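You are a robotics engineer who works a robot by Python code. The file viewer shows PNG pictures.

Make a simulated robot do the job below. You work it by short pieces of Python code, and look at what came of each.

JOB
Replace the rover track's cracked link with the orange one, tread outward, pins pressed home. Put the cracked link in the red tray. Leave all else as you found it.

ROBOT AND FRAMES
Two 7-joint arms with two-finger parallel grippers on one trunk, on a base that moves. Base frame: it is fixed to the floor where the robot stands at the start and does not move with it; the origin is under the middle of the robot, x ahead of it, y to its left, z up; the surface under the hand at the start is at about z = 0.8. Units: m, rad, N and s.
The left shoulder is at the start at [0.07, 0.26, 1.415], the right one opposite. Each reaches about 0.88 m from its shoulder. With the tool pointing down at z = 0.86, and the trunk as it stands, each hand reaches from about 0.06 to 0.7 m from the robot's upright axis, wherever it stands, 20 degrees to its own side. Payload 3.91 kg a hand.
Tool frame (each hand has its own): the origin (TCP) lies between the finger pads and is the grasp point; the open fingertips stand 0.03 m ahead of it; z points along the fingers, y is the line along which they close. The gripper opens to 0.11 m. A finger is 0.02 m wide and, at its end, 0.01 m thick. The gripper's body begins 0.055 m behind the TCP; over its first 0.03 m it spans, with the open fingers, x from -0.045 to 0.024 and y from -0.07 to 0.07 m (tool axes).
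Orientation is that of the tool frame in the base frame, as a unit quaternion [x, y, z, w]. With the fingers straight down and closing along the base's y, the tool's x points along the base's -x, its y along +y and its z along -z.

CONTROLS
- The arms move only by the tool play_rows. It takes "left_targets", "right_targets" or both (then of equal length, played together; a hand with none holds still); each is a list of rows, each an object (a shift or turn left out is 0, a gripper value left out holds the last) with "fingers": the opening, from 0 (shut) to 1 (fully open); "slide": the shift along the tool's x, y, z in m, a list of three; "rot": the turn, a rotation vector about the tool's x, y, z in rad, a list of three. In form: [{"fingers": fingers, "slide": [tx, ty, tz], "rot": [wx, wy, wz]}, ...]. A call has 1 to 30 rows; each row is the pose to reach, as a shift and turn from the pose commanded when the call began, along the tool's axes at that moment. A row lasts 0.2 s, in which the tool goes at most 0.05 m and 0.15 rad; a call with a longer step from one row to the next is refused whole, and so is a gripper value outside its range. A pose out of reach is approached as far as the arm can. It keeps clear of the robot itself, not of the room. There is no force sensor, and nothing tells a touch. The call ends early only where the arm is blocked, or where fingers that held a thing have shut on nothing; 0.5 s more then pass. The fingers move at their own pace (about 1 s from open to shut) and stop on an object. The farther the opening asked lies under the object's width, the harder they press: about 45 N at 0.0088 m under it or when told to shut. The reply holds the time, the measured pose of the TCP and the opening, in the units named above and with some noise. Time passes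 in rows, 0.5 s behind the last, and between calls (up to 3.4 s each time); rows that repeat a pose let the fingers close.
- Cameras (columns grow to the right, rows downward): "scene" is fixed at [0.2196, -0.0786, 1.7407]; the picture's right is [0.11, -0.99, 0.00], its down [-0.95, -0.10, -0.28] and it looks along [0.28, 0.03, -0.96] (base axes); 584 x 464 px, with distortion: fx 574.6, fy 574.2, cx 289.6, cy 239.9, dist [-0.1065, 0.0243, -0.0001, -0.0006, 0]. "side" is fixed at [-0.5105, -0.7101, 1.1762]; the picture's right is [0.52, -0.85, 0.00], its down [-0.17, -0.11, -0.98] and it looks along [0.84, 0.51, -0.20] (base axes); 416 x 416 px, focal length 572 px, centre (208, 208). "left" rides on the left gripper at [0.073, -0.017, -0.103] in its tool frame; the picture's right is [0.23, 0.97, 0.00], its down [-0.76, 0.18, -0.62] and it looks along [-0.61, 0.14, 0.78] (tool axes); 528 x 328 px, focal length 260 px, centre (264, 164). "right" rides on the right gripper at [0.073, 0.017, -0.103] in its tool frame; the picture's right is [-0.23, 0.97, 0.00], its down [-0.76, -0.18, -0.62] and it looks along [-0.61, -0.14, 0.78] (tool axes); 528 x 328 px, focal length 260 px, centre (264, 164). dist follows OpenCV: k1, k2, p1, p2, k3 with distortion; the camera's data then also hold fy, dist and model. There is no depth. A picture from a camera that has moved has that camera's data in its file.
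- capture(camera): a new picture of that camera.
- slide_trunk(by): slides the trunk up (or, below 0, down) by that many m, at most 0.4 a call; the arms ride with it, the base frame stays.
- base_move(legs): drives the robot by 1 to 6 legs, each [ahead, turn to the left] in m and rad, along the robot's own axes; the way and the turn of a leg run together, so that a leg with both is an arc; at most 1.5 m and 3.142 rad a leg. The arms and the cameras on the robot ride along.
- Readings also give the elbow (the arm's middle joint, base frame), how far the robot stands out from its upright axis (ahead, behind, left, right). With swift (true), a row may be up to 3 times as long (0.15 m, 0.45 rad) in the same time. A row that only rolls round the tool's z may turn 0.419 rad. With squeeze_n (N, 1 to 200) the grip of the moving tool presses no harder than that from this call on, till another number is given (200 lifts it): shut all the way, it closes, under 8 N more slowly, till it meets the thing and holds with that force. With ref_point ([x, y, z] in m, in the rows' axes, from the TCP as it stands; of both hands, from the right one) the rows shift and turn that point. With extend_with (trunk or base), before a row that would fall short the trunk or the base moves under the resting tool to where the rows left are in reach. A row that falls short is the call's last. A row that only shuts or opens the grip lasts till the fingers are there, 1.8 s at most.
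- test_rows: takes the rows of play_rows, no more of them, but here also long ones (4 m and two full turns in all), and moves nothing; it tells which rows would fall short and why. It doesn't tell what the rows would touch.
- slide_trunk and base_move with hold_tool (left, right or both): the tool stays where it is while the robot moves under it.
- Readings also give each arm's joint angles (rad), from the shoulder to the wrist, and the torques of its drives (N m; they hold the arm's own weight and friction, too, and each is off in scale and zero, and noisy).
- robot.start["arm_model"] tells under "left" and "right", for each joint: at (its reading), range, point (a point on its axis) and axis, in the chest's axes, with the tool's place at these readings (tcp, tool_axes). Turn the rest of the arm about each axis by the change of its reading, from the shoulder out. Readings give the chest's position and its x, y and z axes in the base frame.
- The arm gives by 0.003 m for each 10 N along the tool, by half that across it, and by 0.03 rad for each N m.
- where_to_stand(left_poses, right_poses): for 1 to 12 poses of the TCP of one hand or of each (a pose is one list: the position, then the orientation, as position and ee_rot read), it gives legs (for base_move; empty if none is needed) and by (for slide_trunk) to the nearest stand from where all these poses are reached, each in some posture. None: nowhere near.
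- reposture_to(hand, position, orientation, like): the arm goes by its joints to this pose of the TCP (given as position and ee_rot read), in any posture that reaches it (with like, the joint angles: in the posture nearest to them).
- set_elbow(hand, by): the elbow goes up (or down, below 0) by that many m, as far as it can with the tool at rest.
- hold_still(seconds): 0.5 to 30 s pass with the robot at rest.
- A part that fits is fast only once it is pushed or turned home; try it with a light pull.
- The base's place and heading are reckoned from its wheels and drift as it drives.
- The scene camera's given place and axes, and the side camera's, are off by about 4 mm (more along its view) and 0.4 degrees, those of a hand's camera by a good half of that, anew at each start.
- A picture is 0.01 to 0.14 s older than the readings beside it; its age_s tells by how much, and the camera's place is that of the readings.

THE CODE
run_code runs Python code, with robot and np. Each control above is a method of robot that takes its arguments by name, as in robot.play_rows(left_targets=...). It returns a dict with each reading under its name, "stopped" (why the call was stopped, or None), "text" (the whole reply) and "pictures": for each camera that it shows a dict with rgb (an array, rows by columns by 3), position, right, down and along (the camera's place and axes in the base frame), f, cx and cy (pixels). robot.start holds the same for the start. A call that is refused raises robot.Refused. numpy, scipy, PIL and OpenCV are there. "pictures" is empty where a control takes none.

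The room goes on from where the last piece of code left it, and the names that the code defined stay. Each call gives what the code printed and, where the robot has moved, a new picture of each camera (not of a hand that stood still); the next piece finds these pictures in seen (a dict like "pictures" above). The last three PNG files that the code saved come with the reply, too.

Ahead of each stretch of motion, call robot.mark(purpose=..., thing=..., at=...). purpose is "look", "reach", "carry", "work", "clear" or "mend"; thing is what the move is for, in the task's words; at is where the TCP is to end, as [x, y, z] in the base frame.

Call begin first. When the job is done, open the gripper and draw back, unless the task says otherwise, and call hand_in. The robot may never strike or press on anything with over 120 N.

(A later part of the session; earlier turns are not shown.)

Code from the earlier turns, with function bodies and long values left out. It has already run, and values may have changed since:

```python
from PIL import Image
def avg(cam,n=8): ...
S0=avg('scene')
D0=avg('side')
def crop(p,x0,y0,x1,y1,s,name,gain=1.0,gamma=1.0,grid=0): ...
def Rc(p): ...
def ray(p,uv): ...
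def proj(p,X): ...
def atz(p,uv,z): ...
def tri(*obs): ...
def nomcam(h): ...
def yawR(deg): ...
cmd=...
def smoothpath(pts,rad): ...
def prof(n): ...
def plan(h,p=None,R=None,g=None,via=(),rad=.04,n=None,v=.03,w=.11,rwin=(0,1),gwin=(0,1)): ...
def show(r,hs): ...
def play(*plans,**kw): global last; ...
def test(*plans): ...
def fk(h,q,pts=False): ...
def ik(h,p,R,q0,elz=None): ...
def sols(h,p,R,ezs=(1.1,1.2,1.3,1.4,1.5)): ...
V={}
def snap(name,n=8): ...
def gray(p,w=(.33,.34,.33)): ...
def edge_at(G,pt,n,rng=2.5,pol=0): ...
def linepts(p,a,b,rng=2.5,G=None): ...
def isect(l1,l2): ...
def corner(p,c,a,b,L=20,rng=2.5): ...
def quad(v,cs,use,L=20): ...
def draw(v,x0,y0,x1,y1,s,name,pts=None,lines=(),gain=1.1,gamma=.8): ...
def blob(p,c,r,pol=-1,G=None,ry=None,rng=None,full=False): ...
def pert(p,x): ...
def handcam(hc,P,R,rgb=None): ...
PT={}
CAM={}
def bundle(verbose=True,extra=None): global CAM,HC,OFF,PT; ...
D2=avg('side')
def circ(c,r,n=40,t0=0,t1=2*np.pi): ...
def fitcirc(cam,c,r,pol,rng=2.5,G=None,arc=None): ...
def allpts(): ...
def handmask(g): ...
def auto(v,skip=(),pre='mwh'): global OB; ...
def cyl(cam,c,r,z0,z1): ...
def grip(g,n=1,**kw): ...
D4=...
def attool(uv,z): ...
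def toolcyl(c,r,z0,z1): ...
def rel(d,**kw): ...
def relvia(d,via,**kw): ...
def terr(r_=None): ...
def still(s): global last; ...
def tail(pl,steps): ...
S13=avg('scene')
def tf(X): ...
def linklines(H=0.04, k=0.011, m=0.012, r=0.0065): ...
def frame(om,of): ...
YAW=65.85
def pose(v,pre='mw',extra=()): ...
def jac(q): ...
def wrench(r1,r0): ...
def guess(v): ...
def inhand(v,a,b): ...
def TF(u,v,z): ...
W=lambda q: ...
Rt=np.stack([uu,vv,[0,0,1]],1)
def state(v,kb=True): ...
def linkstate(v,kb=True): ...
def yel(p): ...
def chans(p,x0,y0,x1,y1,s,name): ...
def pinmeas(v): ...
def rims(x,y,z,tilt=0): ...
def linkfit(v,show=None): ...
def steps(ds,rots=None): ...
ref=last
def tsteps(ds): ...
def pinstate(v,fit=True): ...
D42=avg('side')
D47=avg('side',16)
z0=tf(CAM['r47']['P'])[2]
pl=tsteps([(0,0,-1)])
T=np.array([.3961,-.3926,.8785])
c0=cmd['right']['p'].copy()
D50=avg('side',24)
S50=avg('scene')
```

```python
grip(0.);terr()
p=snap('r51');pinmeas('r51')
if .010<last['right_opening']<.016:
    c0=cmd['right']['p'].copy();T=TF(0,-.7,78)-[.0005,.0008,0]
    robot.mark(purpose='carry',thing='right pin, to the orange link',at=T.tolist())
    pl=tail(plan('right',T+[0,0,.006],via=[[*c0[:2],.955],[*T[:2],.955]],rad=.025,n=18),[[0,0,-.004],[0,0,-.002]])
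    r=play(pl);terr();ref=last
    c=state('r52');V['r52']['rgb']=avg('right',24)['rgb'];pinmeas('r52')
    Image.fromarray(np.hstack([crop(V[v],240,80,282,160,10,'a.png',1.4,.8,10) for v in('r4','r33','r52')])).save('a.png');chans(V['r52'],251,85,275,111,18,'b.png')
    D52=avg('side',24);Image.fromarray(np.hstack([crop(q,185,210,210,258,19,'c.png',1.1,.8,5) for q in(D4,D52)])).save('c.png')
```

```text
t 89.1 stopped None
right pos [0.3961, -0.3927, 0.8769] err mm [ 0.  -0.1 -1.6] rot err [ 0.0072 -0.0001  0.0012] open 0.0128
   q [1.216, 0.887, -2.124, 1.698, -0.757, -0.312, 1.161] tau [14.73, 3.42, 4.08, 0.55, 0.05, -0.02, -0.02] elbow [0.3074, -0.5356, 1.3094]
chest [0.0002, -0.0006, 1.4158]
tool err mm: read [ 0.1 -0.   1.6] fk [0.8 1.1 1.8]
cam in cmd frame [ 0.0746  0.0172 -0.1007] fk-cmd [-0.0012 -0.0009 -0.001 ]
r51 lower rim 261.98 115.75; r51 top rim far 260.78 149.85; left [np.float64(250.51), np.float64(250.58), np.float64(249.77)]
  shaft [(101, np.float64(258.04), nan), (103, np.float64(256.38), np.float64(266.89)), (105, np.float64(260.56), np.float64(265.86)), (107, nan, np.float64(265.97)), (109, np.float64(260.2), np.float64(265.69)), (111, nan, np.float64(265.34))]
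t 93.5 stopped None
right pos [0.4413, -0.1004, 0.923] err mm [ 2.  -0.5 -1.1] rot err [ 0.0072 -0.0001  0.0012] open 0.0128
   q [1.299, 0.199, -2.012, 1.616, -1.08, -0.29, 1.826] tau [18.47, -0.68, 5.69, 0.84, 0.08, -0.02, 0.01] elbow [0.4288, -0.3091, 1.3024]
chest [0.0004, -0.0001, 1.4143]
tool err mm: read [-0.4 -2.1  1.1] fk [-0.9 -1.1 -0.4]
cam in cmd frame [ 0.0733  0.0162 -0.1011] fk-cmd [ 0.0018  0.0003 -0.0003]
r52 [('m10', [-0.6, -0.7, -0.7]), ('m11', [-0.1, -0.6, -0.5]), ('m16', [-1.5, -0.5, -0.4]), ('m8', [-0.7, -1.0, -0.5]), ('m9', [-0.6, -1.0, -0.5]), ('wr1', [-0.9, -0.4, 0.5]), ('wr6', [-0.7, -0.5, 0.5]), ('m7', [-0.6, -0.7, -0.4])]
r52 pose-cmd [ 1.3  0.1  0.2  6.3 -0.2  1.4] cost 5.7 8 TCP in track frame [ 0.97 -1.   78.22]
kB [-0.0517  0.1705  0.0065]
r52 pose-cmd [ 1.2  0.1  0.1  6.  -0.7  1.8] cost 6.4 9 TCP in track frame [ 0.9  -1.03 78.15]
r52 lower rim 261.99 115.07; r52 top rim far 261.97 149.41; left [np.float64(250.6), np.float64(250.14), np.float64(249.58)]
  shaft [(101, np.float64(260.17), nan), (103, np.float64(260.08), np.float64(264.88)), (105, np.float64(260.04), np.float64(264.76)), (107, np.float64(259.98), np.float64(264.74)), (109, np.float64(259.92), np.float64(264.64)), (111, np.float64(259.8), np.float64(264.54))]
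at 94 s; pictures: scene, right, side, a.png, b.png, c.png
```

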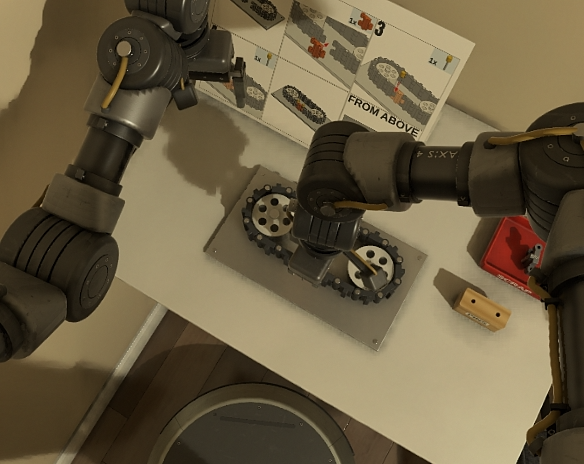

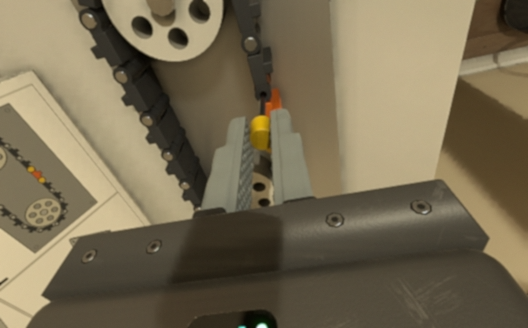

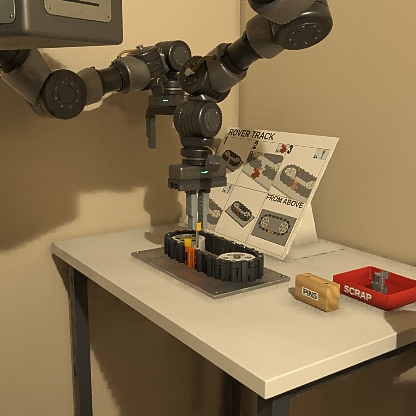

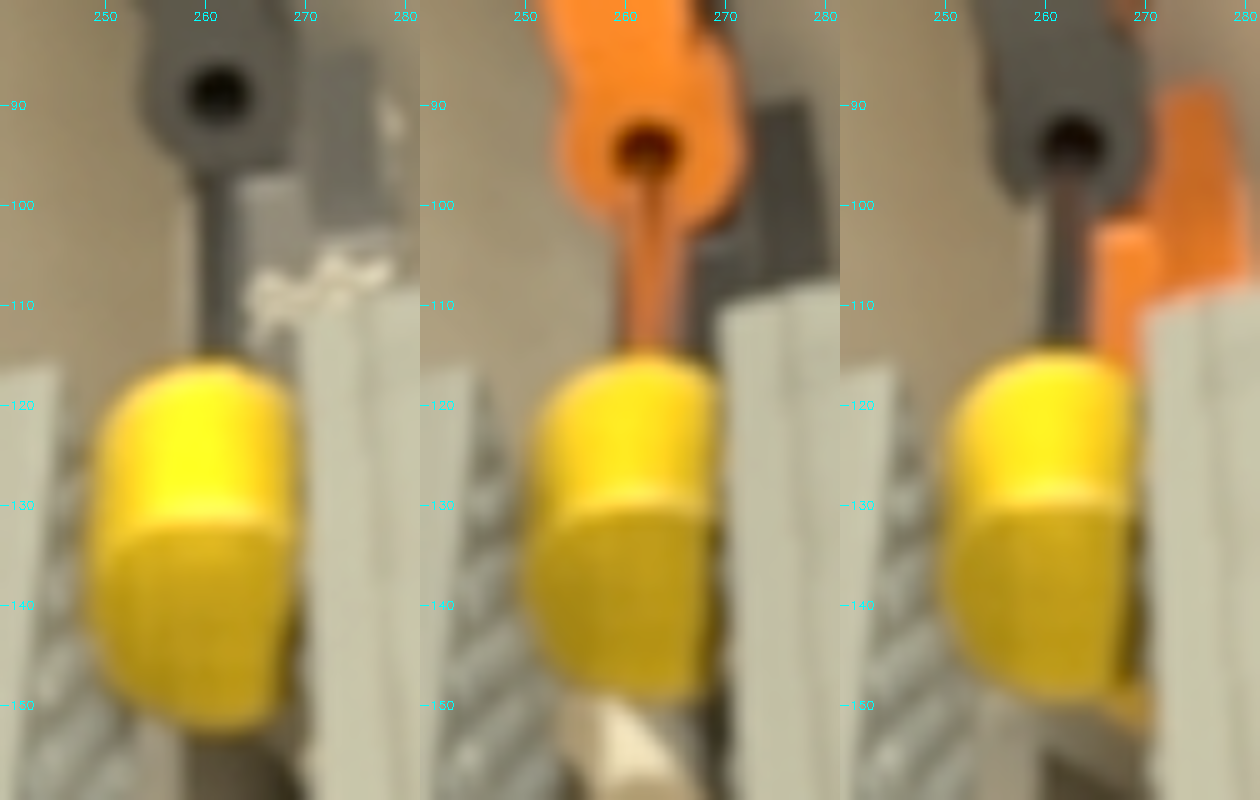

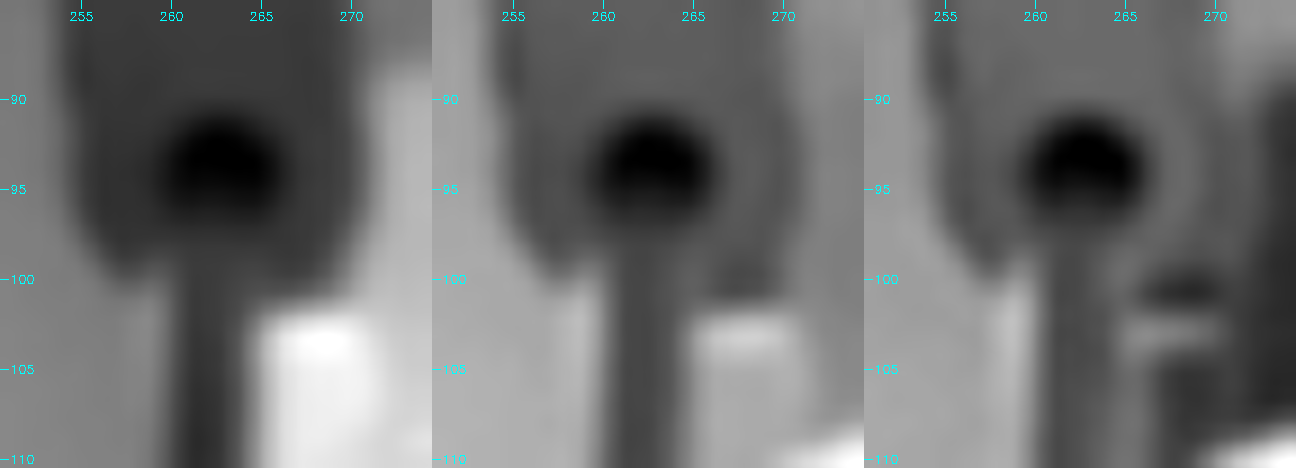

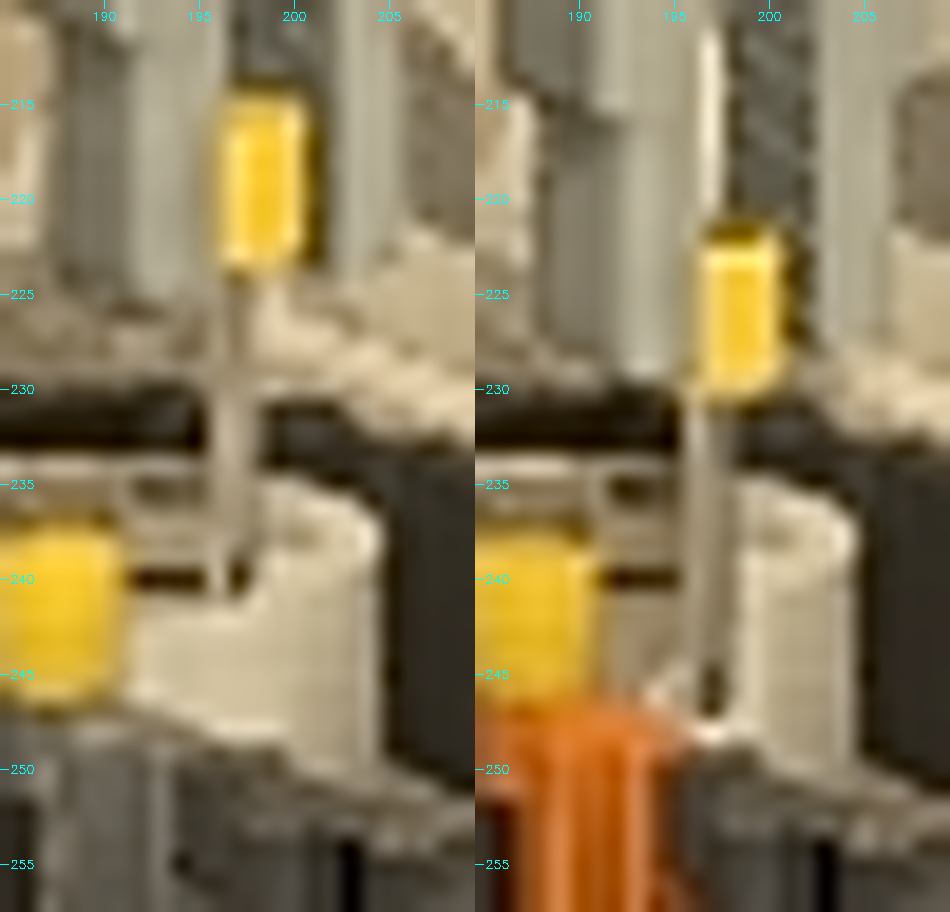

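```python
TIP=np.array([-.0015,.0003,.073]);c=CAM['r52'];print('tip before',tf(c['P']+c['R']@TIP),proj(HC,TIP),proj(CAM['D'],TF(0,0,0)),proj(CAM['D'],TF(0,35.9,0)))
robot.mark(purpose='work',thing='right pin, into the orange link',at=TF(0,-1.5,35).tolist())
r=play(tsteps([(-.1,-.5,-1.5),(-.2,-.8,-3.3)]));terr();F=wrench(last,ref)
c=state('r53',False);print('TIP',tf(c['P']+c['R']@TIP),'hole px',proj(c,PT['kB']))
V['r53']['rgb']=avg('right',24)['rgb']
Image.fromarray(np.hstack([crop(V[v],250,85,276,118,16,'a.png',g_,.8,5) for v,g_ in(('r34',1.1),('r36',1.1),('r53',1.8))])).save('a.png')
D53=avg('side',24);Image.fromarray(np.hstack([crop(q,185,215,210,258,19,'c.png',1.1,.8,5) for q in(D52,D53)])).save('c.png')
```

```text
tip before [0.47 0.89 5.16] [262.4929  98.3532] [196.8195 250.148 ] [187.485  246.1271]
t 94.4 stopped None
right pos [0.4399, -0.1019, 0.9202] err mm [ 1.1 -1.4 -0.6] rot err [ 0.0072 -0.0001  0.0012] open 0.0128
   q [1.293, 0.201, -2.014, 1.614, -1.077, -0.295, 1.82] tau [18.57, 0.19, 5.48, 1.01, 0.07, 0.0, -0.03] elbow [0.4276, -0.3099, 1.2981]
chest [0.0004, 0.0001, 1.4143]
tool err mm: read [ 0.8 -1.6  0.6] fk [ 0.  -0.8 -0.8]
force on hand u,v,z [-0.3  2.7 -0.8] torque [-0.72 -0.14 -0.04] point force [-0.   0.2  0.1]
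cam in cmd frame [ 0.0735  0.016  -0.1016] fk-cmd [ 0.0011 -0.0002  0.0001]
r53 [('m10', [-0.5, -1.0, -0.5]), ('m11', [-0.3, -0.8, -0.7]), ('m16', [-1.4, -0.7, -0.5]), ('m8', [-0.6, -0.8, -0.5]), ('m9', [-0.5, -1.1, -0.4]), ('wr1', [-0.8, -0.6, 0.5]), ('wr2', [-0.9, -0.4, 0.6]), ('wr6', [-0.6, -0.7, 0.5]), ('m7', [-0.7, -0.8, -0.4])]
r53 pose-cmd [ 0.5 -0.7  0.6  6.4 -0.2  2.1] cost 5.9 9 TCP in track frame [ 0.44 -2.91 75.3 ]
TIP [-0.04 -0.98  2.31] hole px [262.74    98.2377]
at 94 s; pictures: scene, right, side, a.png, c.png
```

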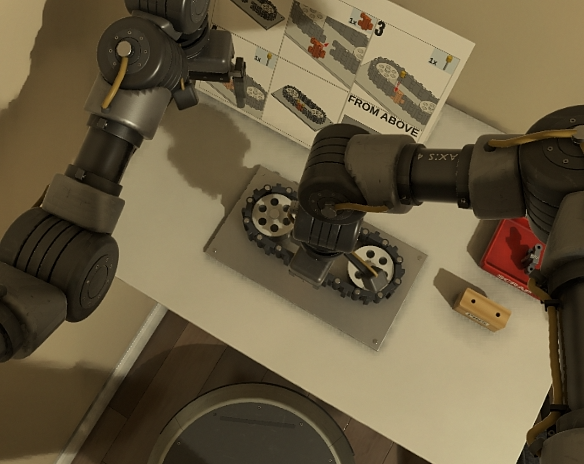

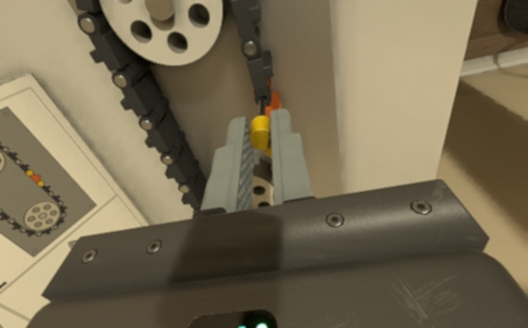

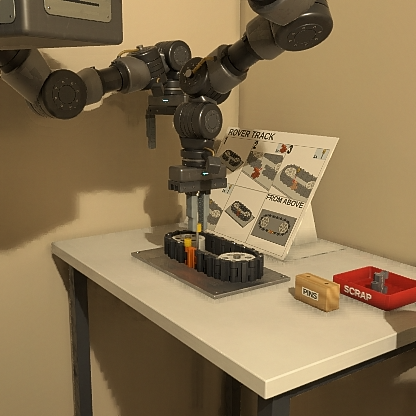

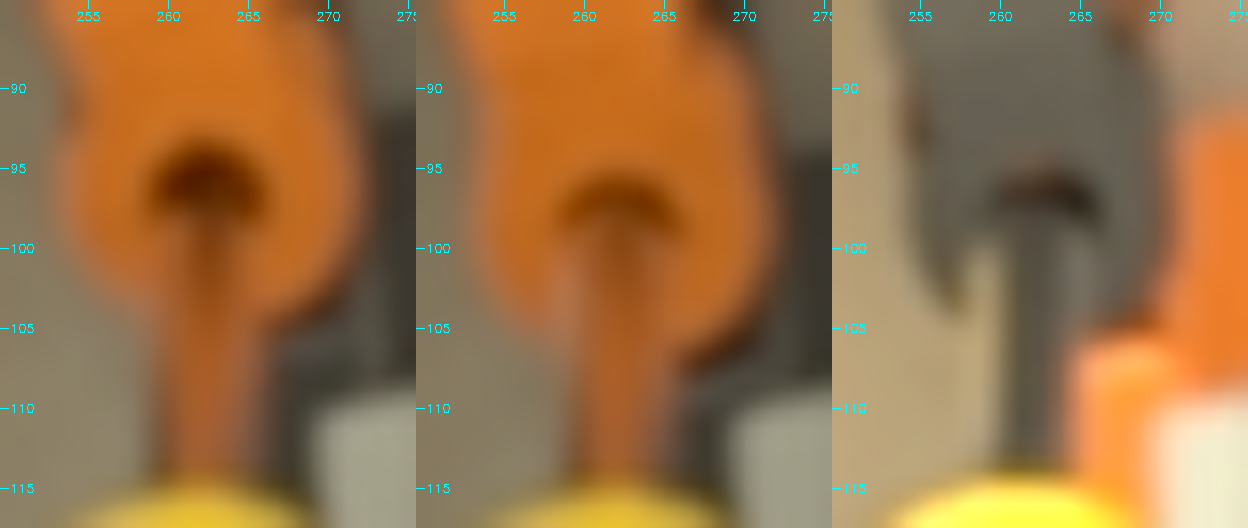

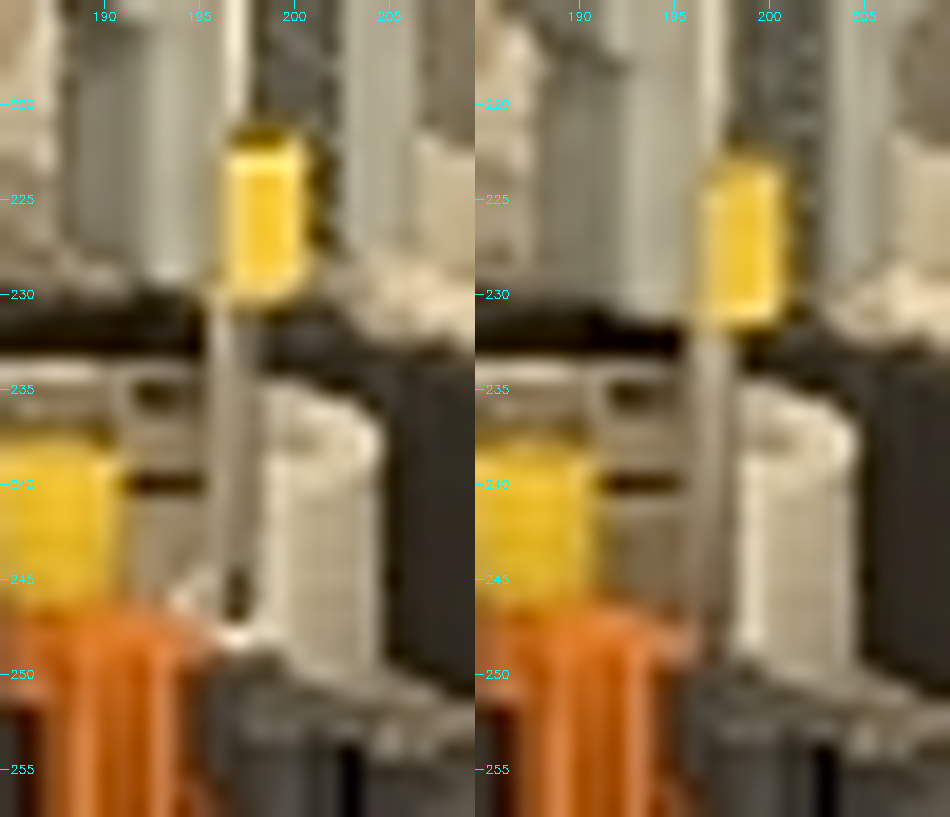

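```python
TIP=np.array([-.0021,.0,.073]);ref=last
r=play(tsteps([(-.15,.15,-1.5),(-.2,.2,-3.8),(-.2,.2,-6)]));terr();F=wrench(last,ref)
c=state('r54',False);print('TIP',tf(c['P']+c['R']@TIP),'hole px',proj(c,PT['kB']));pinmeas('r54')
Image.fromarray(np.hstack([crop(V[v],250,85,276,118,16,'a.png',1.8,.8,5) for v in('r53','r54')])).save('a.png')
```

```text
t 95.3 stopped None
right pos [0.4377, -0.1008, 0.9153] err mm [-1.  -0.5  0.5] rot err [ 0.0072 -0.0001  0.0012] open 0.0128
   q [1.281, 0.199, -2.018, 1.6, -1.068, -0.3, 1.812] tau [18.8, -0.4, 5.78, 1.14, 0.12, -0.04, -0.05] elbow [0.426, -0.3056, 1.2933]
chest [0.0004, -0.0001, 1.4142]
tool err mm: read [ 0.9  0.7 -0.5] fk [ 0.8 -0.3 -0.7]
force on hand u,v,z [ 0.6 -1.1 -0.6] torque [ 0.24  0.15 -0.02] point force [ 0.1 -0.3 -0.8]
cam in cmd frame [ 0.0736  0.0166 -0.1014] fk-cmd [ 0.0004 -0.001  -0.0001]
r54 [('m10', [1.1, -0.7, -0.4]), ('m11', [1.4, -0.9, -0.6]), ('m16', [1.2, -0.5, -0.3]), ('m8', [1.0, -0.7, -0.2]), ('m9', [0.9, -0.7, -0.3]), ('wr1', [1.0, -0.6, 0.6]), ('wr2', [1.2, -0.4, 0.7]), ('wr6', [1.1, -0.7, 0.6]), ('m7', [0.5, -0.5, -0.4])]
r54 pose-cmd [-0.4 -0.7  0.9  7.  -0.9  2.4] cost 5.1 9 TCP in track frame [-0.62 -3.09 69.62]
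TIP [-0.77 -0.5  -3.37] hole px [261.407  102.0404]
r54 lower rim 262.08 115.03; r54 top rim far 263.19 149.35; left [np.float64(250.51), np.float64(250.17), np.float64(249.59)]
  shaft [(101, np.float64(260.18), np.float64(264.02)), (103, np.float64(260.17), np.float64(264.0)), (105, np.float64(260.1), nan), (107, np.float64(260.11), nan), (109, np.float64(260.07), np.float64(264.51)), (111, np.float64(259.72), np.float64(264.85))]
at 95 s; pictures: scene, right, side, a.png
```

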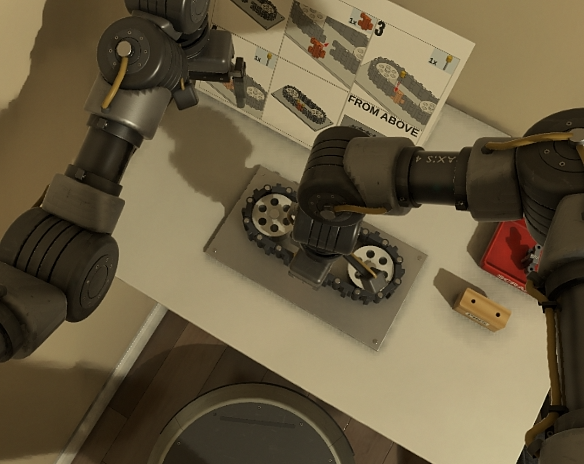

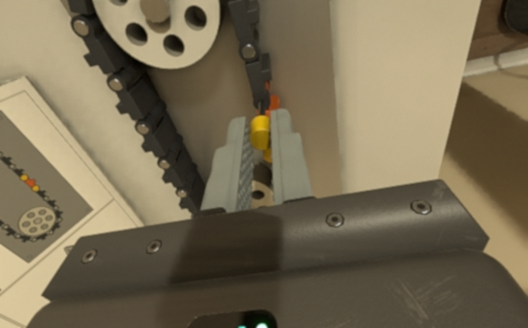

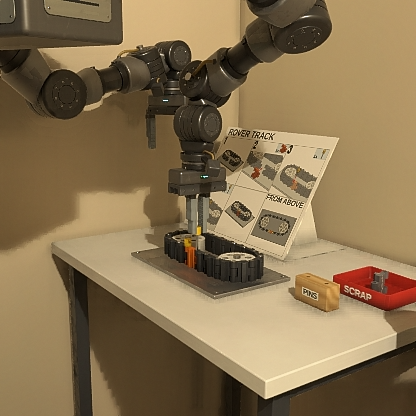

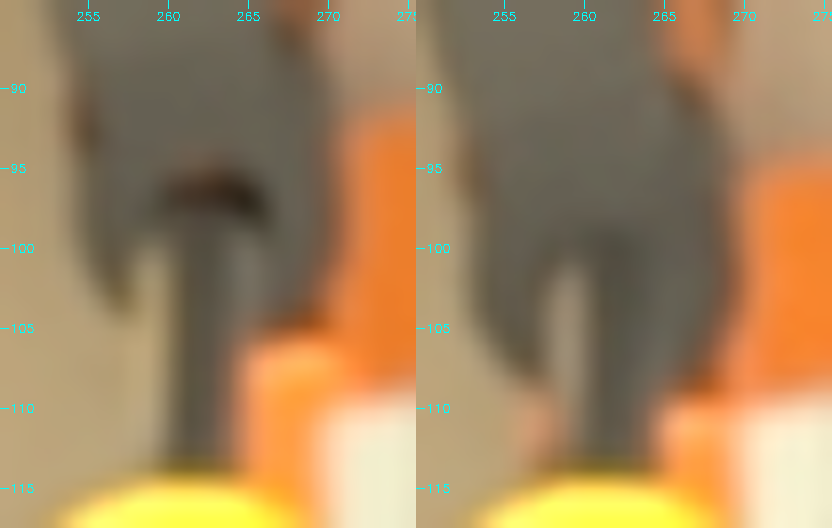

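```python
r=play(steps([[-.0009,-.0002,.001],[-.0019,-.0005,.003],[-.0022,-.0006,.006],[-.0022,-.0006,.0095],[-.0022,-.0006,.0125]],[[0,.01,0],[0,.022,0],[0,.026,0],[0,.026,0],[0,.026,0]]));terr();F=wrench(last,ref)
c=state('r55',False);print('TIP',tf(c['P']+c['R']@TIP),'hole px',proj(c,PT['kB']),'cmd',tf(cmd['right']['p']));pinmeas('r55')
Image.fromarray(np.hstack([crop(V[v],240,75,286,160,11,'a.png',1.5,.8,10) for v in('r54','r55')])).save('a.png')
```

```text
t 96.8 stopped None
right pos [0.4394, -0.0991, 0.9021] err mm [-0.7 -0.6 -0.2] rot err [ 0.0016 -0.0059  0.0012] open 0.0128
   q [1.258, 0.166, -2.03, 1.539, -1.075, -0.291, 1.796] tau [17.52, -0.34, 5.34, 1.1, 0.12, 0.25, -0.17] elbow [0.424, -0.2936, 1.2864]
chest [0.0005, -0.0001, 1.4143]
tool err mm: read [0.8 0.4 0.2] fk [1.1 1.2 0.2]
force on hand u,v,z [ 0.2 -1.4  2.2] torque [ 0.36 -0.21 -0.13] point force [1.  0.  1.2]
cam in cmd frame [ 0.0729  0.0176 -0.1019] fk-cmd [-0.0011 -0.0006 -0.0009]
r55 [('m10', [-0.4, -0.2, -0.5]), ('m11', [-0.2, 0.0, -0.7]), ('m16', [-0.5, -0.1, -0.6]), ('m8', [-0.4, -0.2, -0.5]), ('m9', [-0.4, -0.3, -0.4]), ('wr1', [-0.4, 0.0, 0.6]), ('wr2', [-0.4, 0.3, 0.8]), ('wr6', [-0.3, -0.1, 0.6]), ('m7', [-0.4, -0.2, -0.5])]
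r55 pose-cmd [-1.1 -0.5  0.2  1.5 -5.8  2.2] cost 3.0 9 TCP in track frame [-0.75 -0.91 56.37]
TIP [ -0.41  -0.44 -16.66] hole px [261.5183 109.8044] cmd [ 0.07 -0.03 56.2 ]
r55 lower rim 261.78 115.0; r55 top rim far 262.03 149.24; left [np.float64(250.05), np.float64(249.99), np.float64(249.6)]
  shaft [(101, np.float64(257.0), nan), (103, nan, nan), (105, np.float64(259.71), nan), (107, np.float64(258.19), np.float64(264.24)), (109, np.float64(256.51), np.float64(264.09)), (111, np.float64(259.81), np.float64(264.49))]
at 97 s; pictures: scene, right, side, a.png
```

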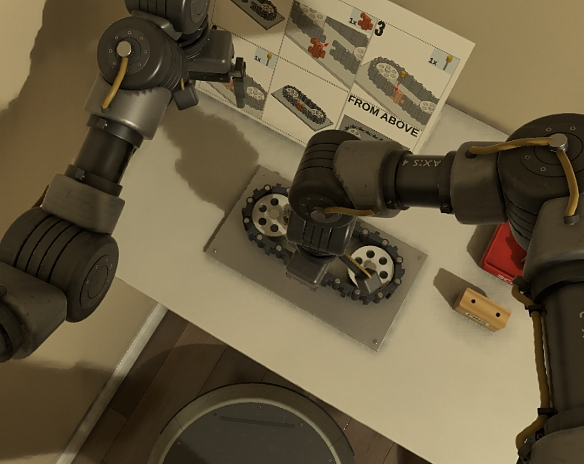

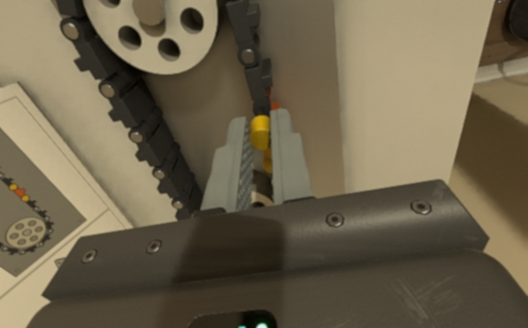

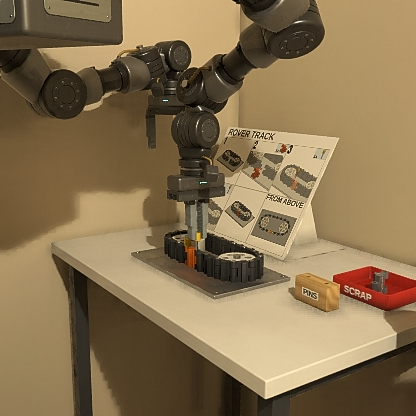

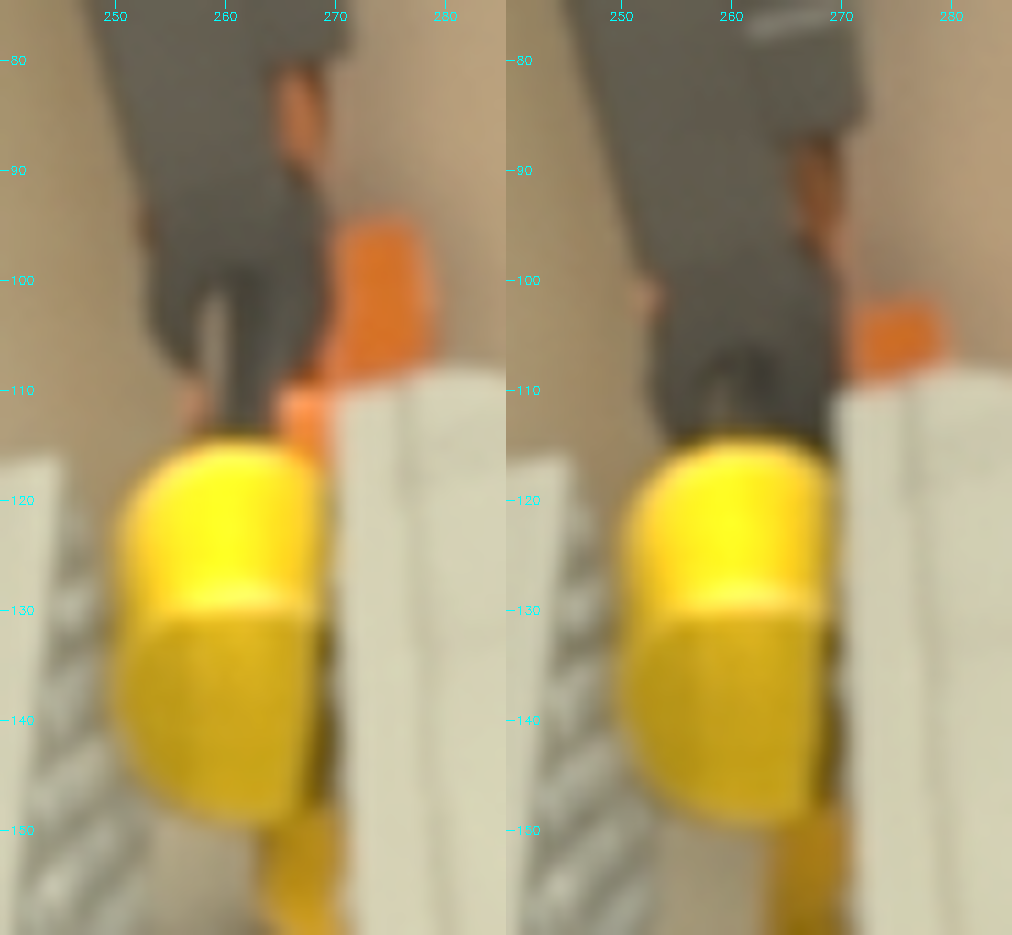

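```python
r=play(tsteps([(0,-.2,-3),(0,-.4,-8),(0,-.5,-12),(0,-.5,-15),(0,-.5,-18.5)]));terr();F=wrench(last,ref)
c=state('r56',False);t_=tf(c['P']);print('cmd',tf(cmd['right']['p']))
if t_[2]<41.8:
    r=play(tsteps([(0,-.2,-3),(0,-.3,-6),(0,-.3,-9),(0,-.3,-10.5)]));terr();F=wrench(last,ref)
    c=state('r57',False);print('cmd',tf(cmd['right']['p']));pinmeas('r57')
D57=avg('side',16);Image.fromarray(np.hstack([crop(q,180,228,208,268,19,'c.png',1.1,.8,5) for q in(D0,D57)])).save('c.png')
for nm,D_ in(('D0',D0),('D2',D2),('D57',D57)):
    Y=yel(D_)[:,198:200].mean(1);Gc=D_['rgb'][:,198:200,1].mean(1);print(nm,'Y',Y[236:245].round(0),'G',Gc[245:254].round(0))
```

```text
t 98.1 stopped None
right pos [0.4392, -0.1, 0.8864] err mm [-0.7 -1.   2.6] rot err [-0.0012 -0.0053  0.0013] open 0.0128
   q [1.23, 0.157, -2.039, 1.489, -1.052, -0.293, 1.759] tau [16.21, -1.86, 4.59, 0.33, 0.64, 0.12, -0.08] elbow [0.4209, -0.2917, 1.2757]
chest [-0.0008, 0.0012, 1.4146]
tool err mm: read [ 1.3  0.2 -2.6] fk [ 0.7  0.1 -3.3]
force on hand u,v,z [-0.3 -6.7  9.9] torque [ 1.29 -0.16 -0.06] point force [ 0.7 -1.9  7.4]
cam in cmd frame [ 0.0725  0.0167 -0.1051] fk-cmd [-0.0012  0.0007  0.0029]
r56 [('m10', [-0.9, -1.6, -0.6]), ('m11', [-0.8, -1.8, -0.7]), ('m16', [-1.1, -1.7, -0.3]), ('m8', [-0.6, -1.3, -0.5]), ('m9', [-0.7, -1.4, -0.5]), ('wr1', [-1.0, -1.7, 0.7]), ('wr2', [-1.1, -1.6, 0.9]), ('wr6', [-0.9, -1.8, 0.8])]
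r56 pose-cmd [-0.8 -0.1  3.3 -1.5 -5.5  1.4] cost 3.2 8 TCP in track frame [-0.63 -0.94 41.05]
cmd [ 0.07 -0.53 37.7 ]
t 99.1 stopped None
right pos [0.4403, -0.0996, 0.8811] err mm [ 0.5 -0.4  7.8] rot err [ 0.0033 -0.0048  0.0012] open 0.0128
   q [1.218, 0.157, -2.04, 1.47, -1.037, -0.293, 1.738] tau [10.83, -1.43, 2.07, -0.69, 0.62, -0.14, 0.04] elbow [0.4191, -0.2912, 1.2708]
chest [-0.0033, 0.0006, 1.4146]
tool err mm: read [ 0.3 -0.6 -7.8] fk [-0.1 -0.4 -7.8]
force on hand u,v,z [ 0.4 -8.1 23.9] torque [1.74 0.25 0.06] point force [ 0.  -2.  21.2]
cam in cmd frame [ 0.0726  0.0169 -0.1099] fk-cmd [-0.0028  0.0007  0.0074]
r57 [('m10', [-1.0, 0.4, -0.7]), ('m11', [-0.5, 1.0, -0.7]), ('m16', [-1.7, 0.8, -0.6]), ('m8', [-0.9, -0.0, -0.5]), ('m9', [-1.1, 0.2, -0.6]), ('wr1', [-1.2, 0.7, 0.7]), ('wr2', [-1.4, 1.2, 0.9]), ('wr6', [-0.9, 0.7, 0.7])]
r57 pose-cmd [-0.7 -0.2  8.4  3.  -4.7  2.3] cost 4.7 8 TCP in track frame [-0.46 -1.33 35.59]
cmd [ 0.07 -0.83 27.2 ]
r57 lower rim 261.74 115.13; r57 top rim far 266.45 150.18; left [np.float64(250.54), np.float64(250.18), np.float64(249.61)]
  shaft [(101, np.float64(256.58), np.float64(263.37)), (103, np.float64(259.57), np.float64(265.69)), (105, np.float64(260.63), np.float64(265.9)), (107, np.float64(260.32), np.float64(265.91)), (109, np.float64(258.81), nan), (111, np.float64(260.0), np.float64(266.48))]
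D0 Y [ 40.  41.  42.  46.  56.  84. 125. 157. 168.] G [171. 163. 158. 156. 154. 136.  41.  44.  66.]
D2 Y [ 35.  33.  33.  38.  47.  72. 111. 143. 155.] G [164. 154. 151. 146. 144. 128.  34.  36.  66.]
D57 Y [ 18.  18.  18.  19.  24.  40.  74. 110. 132.] G [159. 150. 147. 144. 141. 124.  35.  38.  66.]
at 99 s; pictures: scene, right, side, c.png
```

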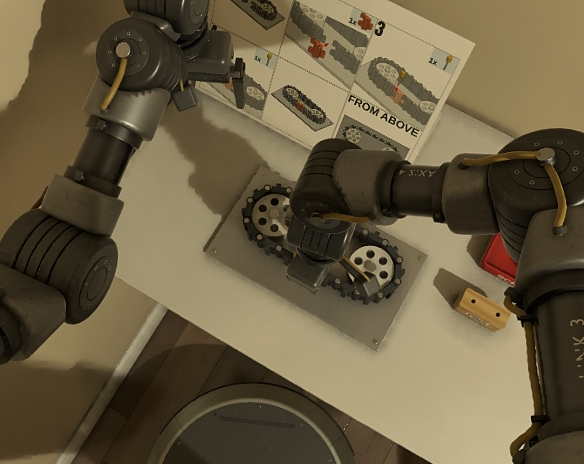

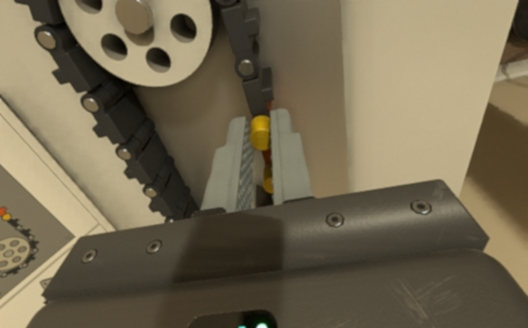

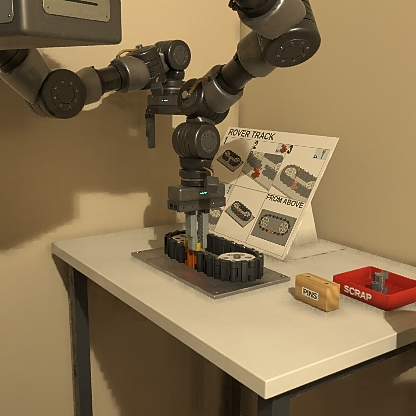

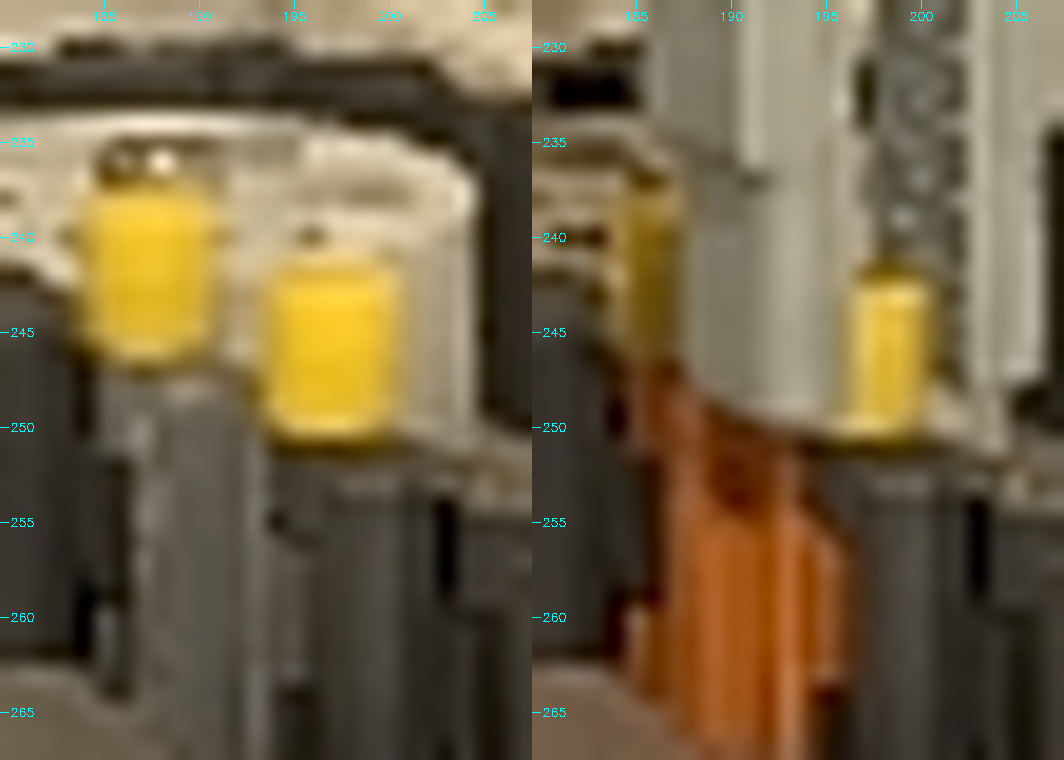

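```python
z0=tf(CAM['r57']['P'])[2];dz=z0+.3-tf(cmd['right']['p'])[2]
r=play(tsteps([(0,0,dz*f) for f in(.45,.8,1)]));terr();F=wrench(last,ref)
c=state('r58',False);print('cmd',tf(cmd['right']['p']));pinmeas('r58')
D58=avg('side',16)
for nm,D_ in(('D0',D0),('D57',D57),('D58',D58)):
    Y=yel(D_)[:,198:200].mean(1);Gc=D_['rgb'][:,198:200,1].mean(1);print(nm,'Y',Y[236:245].round(0),'G',Gc[245:254].round(0))
```

```text
t 99.9 stopped None
right pos [0.4404, -0.0996, 0.8812] err mm [ 0.6 -0.4 -0.8] rot err [ 0.0039 -0.002   0.0012] open 0.0128
   q [1.218, 0.159, -2.037, 1.477, -1.042, -0.293, 1.742] tau [19.46, -0.21, 6.25, 0.97, -0.07, -0.16, -0.03] elbow [0.4179, -0.2929, 1.2715]
chest [-0.001, -0.0007, 1.4127]
tool err mm: read [ 0.  -0.7  0.8] fk [ 0.6  1.4 -0.1]
force on hand u,v,z [ 0.  -1.4 -2.4] torque [0.46 0.19 0.  ] point force [-0.5  0.1 -3. ]
cam in cmd frame [ 0.0737  0.0167 -0.102 ] fk-cmd [-0.0025 -0.0007 -0.0022]
r58 [('m10', [-0.9, 0.2, -0.6]), ('m11', [-0.4, 0.9, -0.8]), ('m16', [-1.5, 0.6, -0.6]), ('m9', [-0.9, 0.1, -0.5]), ('wr1', [-1.1, 0.7, 0.7]), ('wr2', [-1.2, 1.2, 0.8]), ('wr6', [-0.8, 0.7, 0.7])]
r58 pose-cmd [-0.5 -0.3 -0.2  3.5 -1.8  2.5] cost 5.4 7 TCP in track frame [-0.3  -1.28 35.72]
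cmd [ 0.07 -0.83 35.89]
r58 lower rim 261.71 115.18; r58 top rim far 264.36 149.98; left [np.float64(250.66), np.float64(250.16), np.float64(249.62)]
  shaft [(101, np.float64(258.49), np.float64(265.8)), (103, np.float64(258.56), np.float64(265.68)), (105, np.float64(260.51), np.float64(265.75)), (107, np.float64(258.67), np.float64(266.13)), (109, np.float64(257.25), nan), (111, np.float64(259.22), np.float64(266.59))]
D0 Y [ 40.  41.  42.  46.  56.  84. 125. 157. 168.] G [171. 163. 158. 156. 154. 136.  41.  44.  66.]
D57 Y [ 18.  18.  18.  19.  24.  40.  74. 110. 132.] G [159. 150. 147. 144. 141. 124.  35.  38.  66.]
D58 Y [ 19.  19.  19.  21.  26.  42.  75. 112. 132.] G [158. 150. 146. 148. 144. 124.  35.  38.  66.]
at 100 s; pictures: scene, side
```

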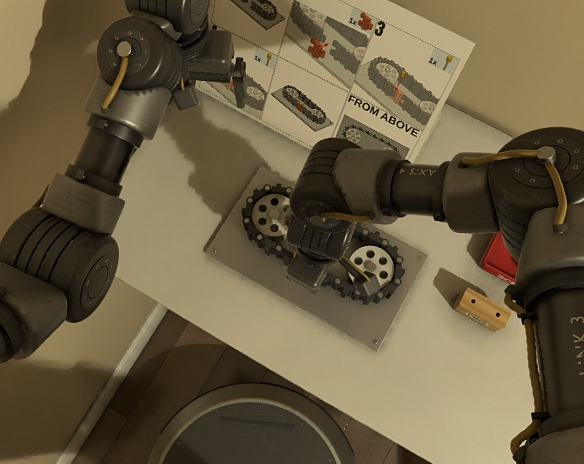

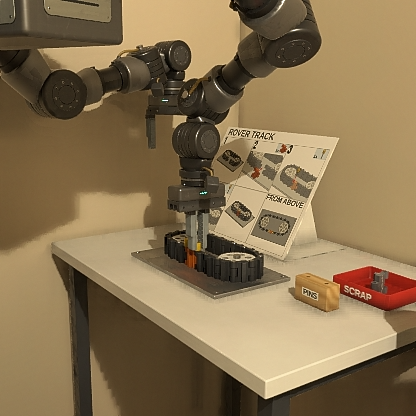

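```python
T=[.43,-.24,1.02];c0=cmd['right']['p'].copy()
robot.mark(purpose='clear',thing='repaired rover track',at=T)
grip(.034)
c=state('r59',False)
Image.fromarray(np.hstack([draw(v,220,90,300,210,7,'a.png',[],[cyl(CAM[v],PT[k],.0073,.8475,.8632) for k in('At','Bt')],1.2) for v in('r2','r59')])).save('a.png')
play(plan('right',T,yawR(YAW),g=.11,via=[[*c0[:2],.97]],rad=.05,v=.04,gwin=(.2,.9),rwin=(.3,1)))
SF=avg('scene');DF=avg('side',16)
Image.fromarray(np.hstack([crop(q,178,228,208,272,19,'c.png',1.1,.8,5) for q in(D0,DF)])).save('c.png')
Image.fromarray(np.vstack([crop(q,190,140,584,360,2.6,'b.png',1.1,.9,20) for q in(S0,SF)])).save('b.png')
for cols,r0,r1 in((slice(186,189),234,250),(slice(196,199),238,254)):
    for nm,D_ in(('start',D0),('end  ',DF)):print(nm,'Y',yel(D_)[r0:r0+8,cols].mean(1).round(0),'G',D_['rgb'][r0:r1,cols,1].mean(1).round(0))
for uv in((472.8,300.7),(497.4,314.3)):
    try:print(blob(S0,uv,2,1),blob(SF,uv,2,1))
    except Exception as e:print('hidden')
```

```text
t 100.7 stopped None
right pos [0.4399, -0.0999, 0.8826] err mm [ 0.1 -0.7  0.6] rot err [ 0.0039 -0.002   0.0012] open 0.034
   q [1.222, 0.159, -2.035, 1.473, -1.044, -0.29, 1.74] tau [18.09, -1.26, 5.12, 1.18, -0.03, -0.06, 0.04] elbow [0.4214, -0.2943, 1.2711]
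chest [-0.0007, -0.0006, 1.4131]
cam in cmd frame [ 0.072   0.0145 -0.103 ] fk-cmd [ 0.0009 -0.0008 -0.0001]
r59 [('m10', [0.1, -1.7, -0.6]), ('m16', [0.7, -1.7, -0.3]), ('m9', [0.2, -1.4, -0.4]), ('wr1', [0.5, -1.9, 0.8]), ('wr2', [0.7, -1.9, 1.0]), ('wr6', [0.4, -2.1, 0.8])]
r59 pose-cmd [ 0.9 -0.2  0.8  3.9 -2.2  3.2] cost 2.7 6 TCP in track frame [ 0.99 -0.66 36.69]
t 102.7 stopped None
right pos [0.43, -0.2422, 1.0218] err mm [ 0.  -2.2  1.8] rot err [ 0.0017  0.0011 -0.0016] open 0.1094
   q [1.504, 0.609, -1.988, 2.011, -1.175, -0.237, 1.787] tau [18.02, -0.05, 5.18, 0.31, -0.08, 0.07, -0.01] elbow [0.3961, -0.4523, 1.3798]
chest [0.0006, -0.0019, 1.4149]
start Y [ 34.  38.  46.  76. 126. 159. 167. 164.] G [205.  69. 130.  92. 161. 179. 169. 164. 163. 150. 153. 150. 140.  64.  76.  73.]
end   Y [ 34.  37.  42.  70. 122. 160. 171. 170.] G [206.  62. 132.  75. 165. 181. 172. 167. 167. 153. 156. 152. 134.  80.  85.  79.]
start Y [ 42.  44.  56.  87. 131. 164. 175. 175.] G [121. 172. 139. 175. 155. 184. 175. 173. 168. 160. 160. 158. 157.  37.  43.  51.]
end   Y [ 42.  45.  55.  84. 129. 161. 170. 168.] G [116. 175. 149. 182. 158. 184. 167. 168. 163. 155. 157. 153. 158.  38.  45.  51.]
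[472.8186 300.7216] [472.8226 300.7238]
[497.4982 314.3415] [497.4975 314.3375]
at 103 s; pictures: scene, right, side, a.png, c.png, b.png
```

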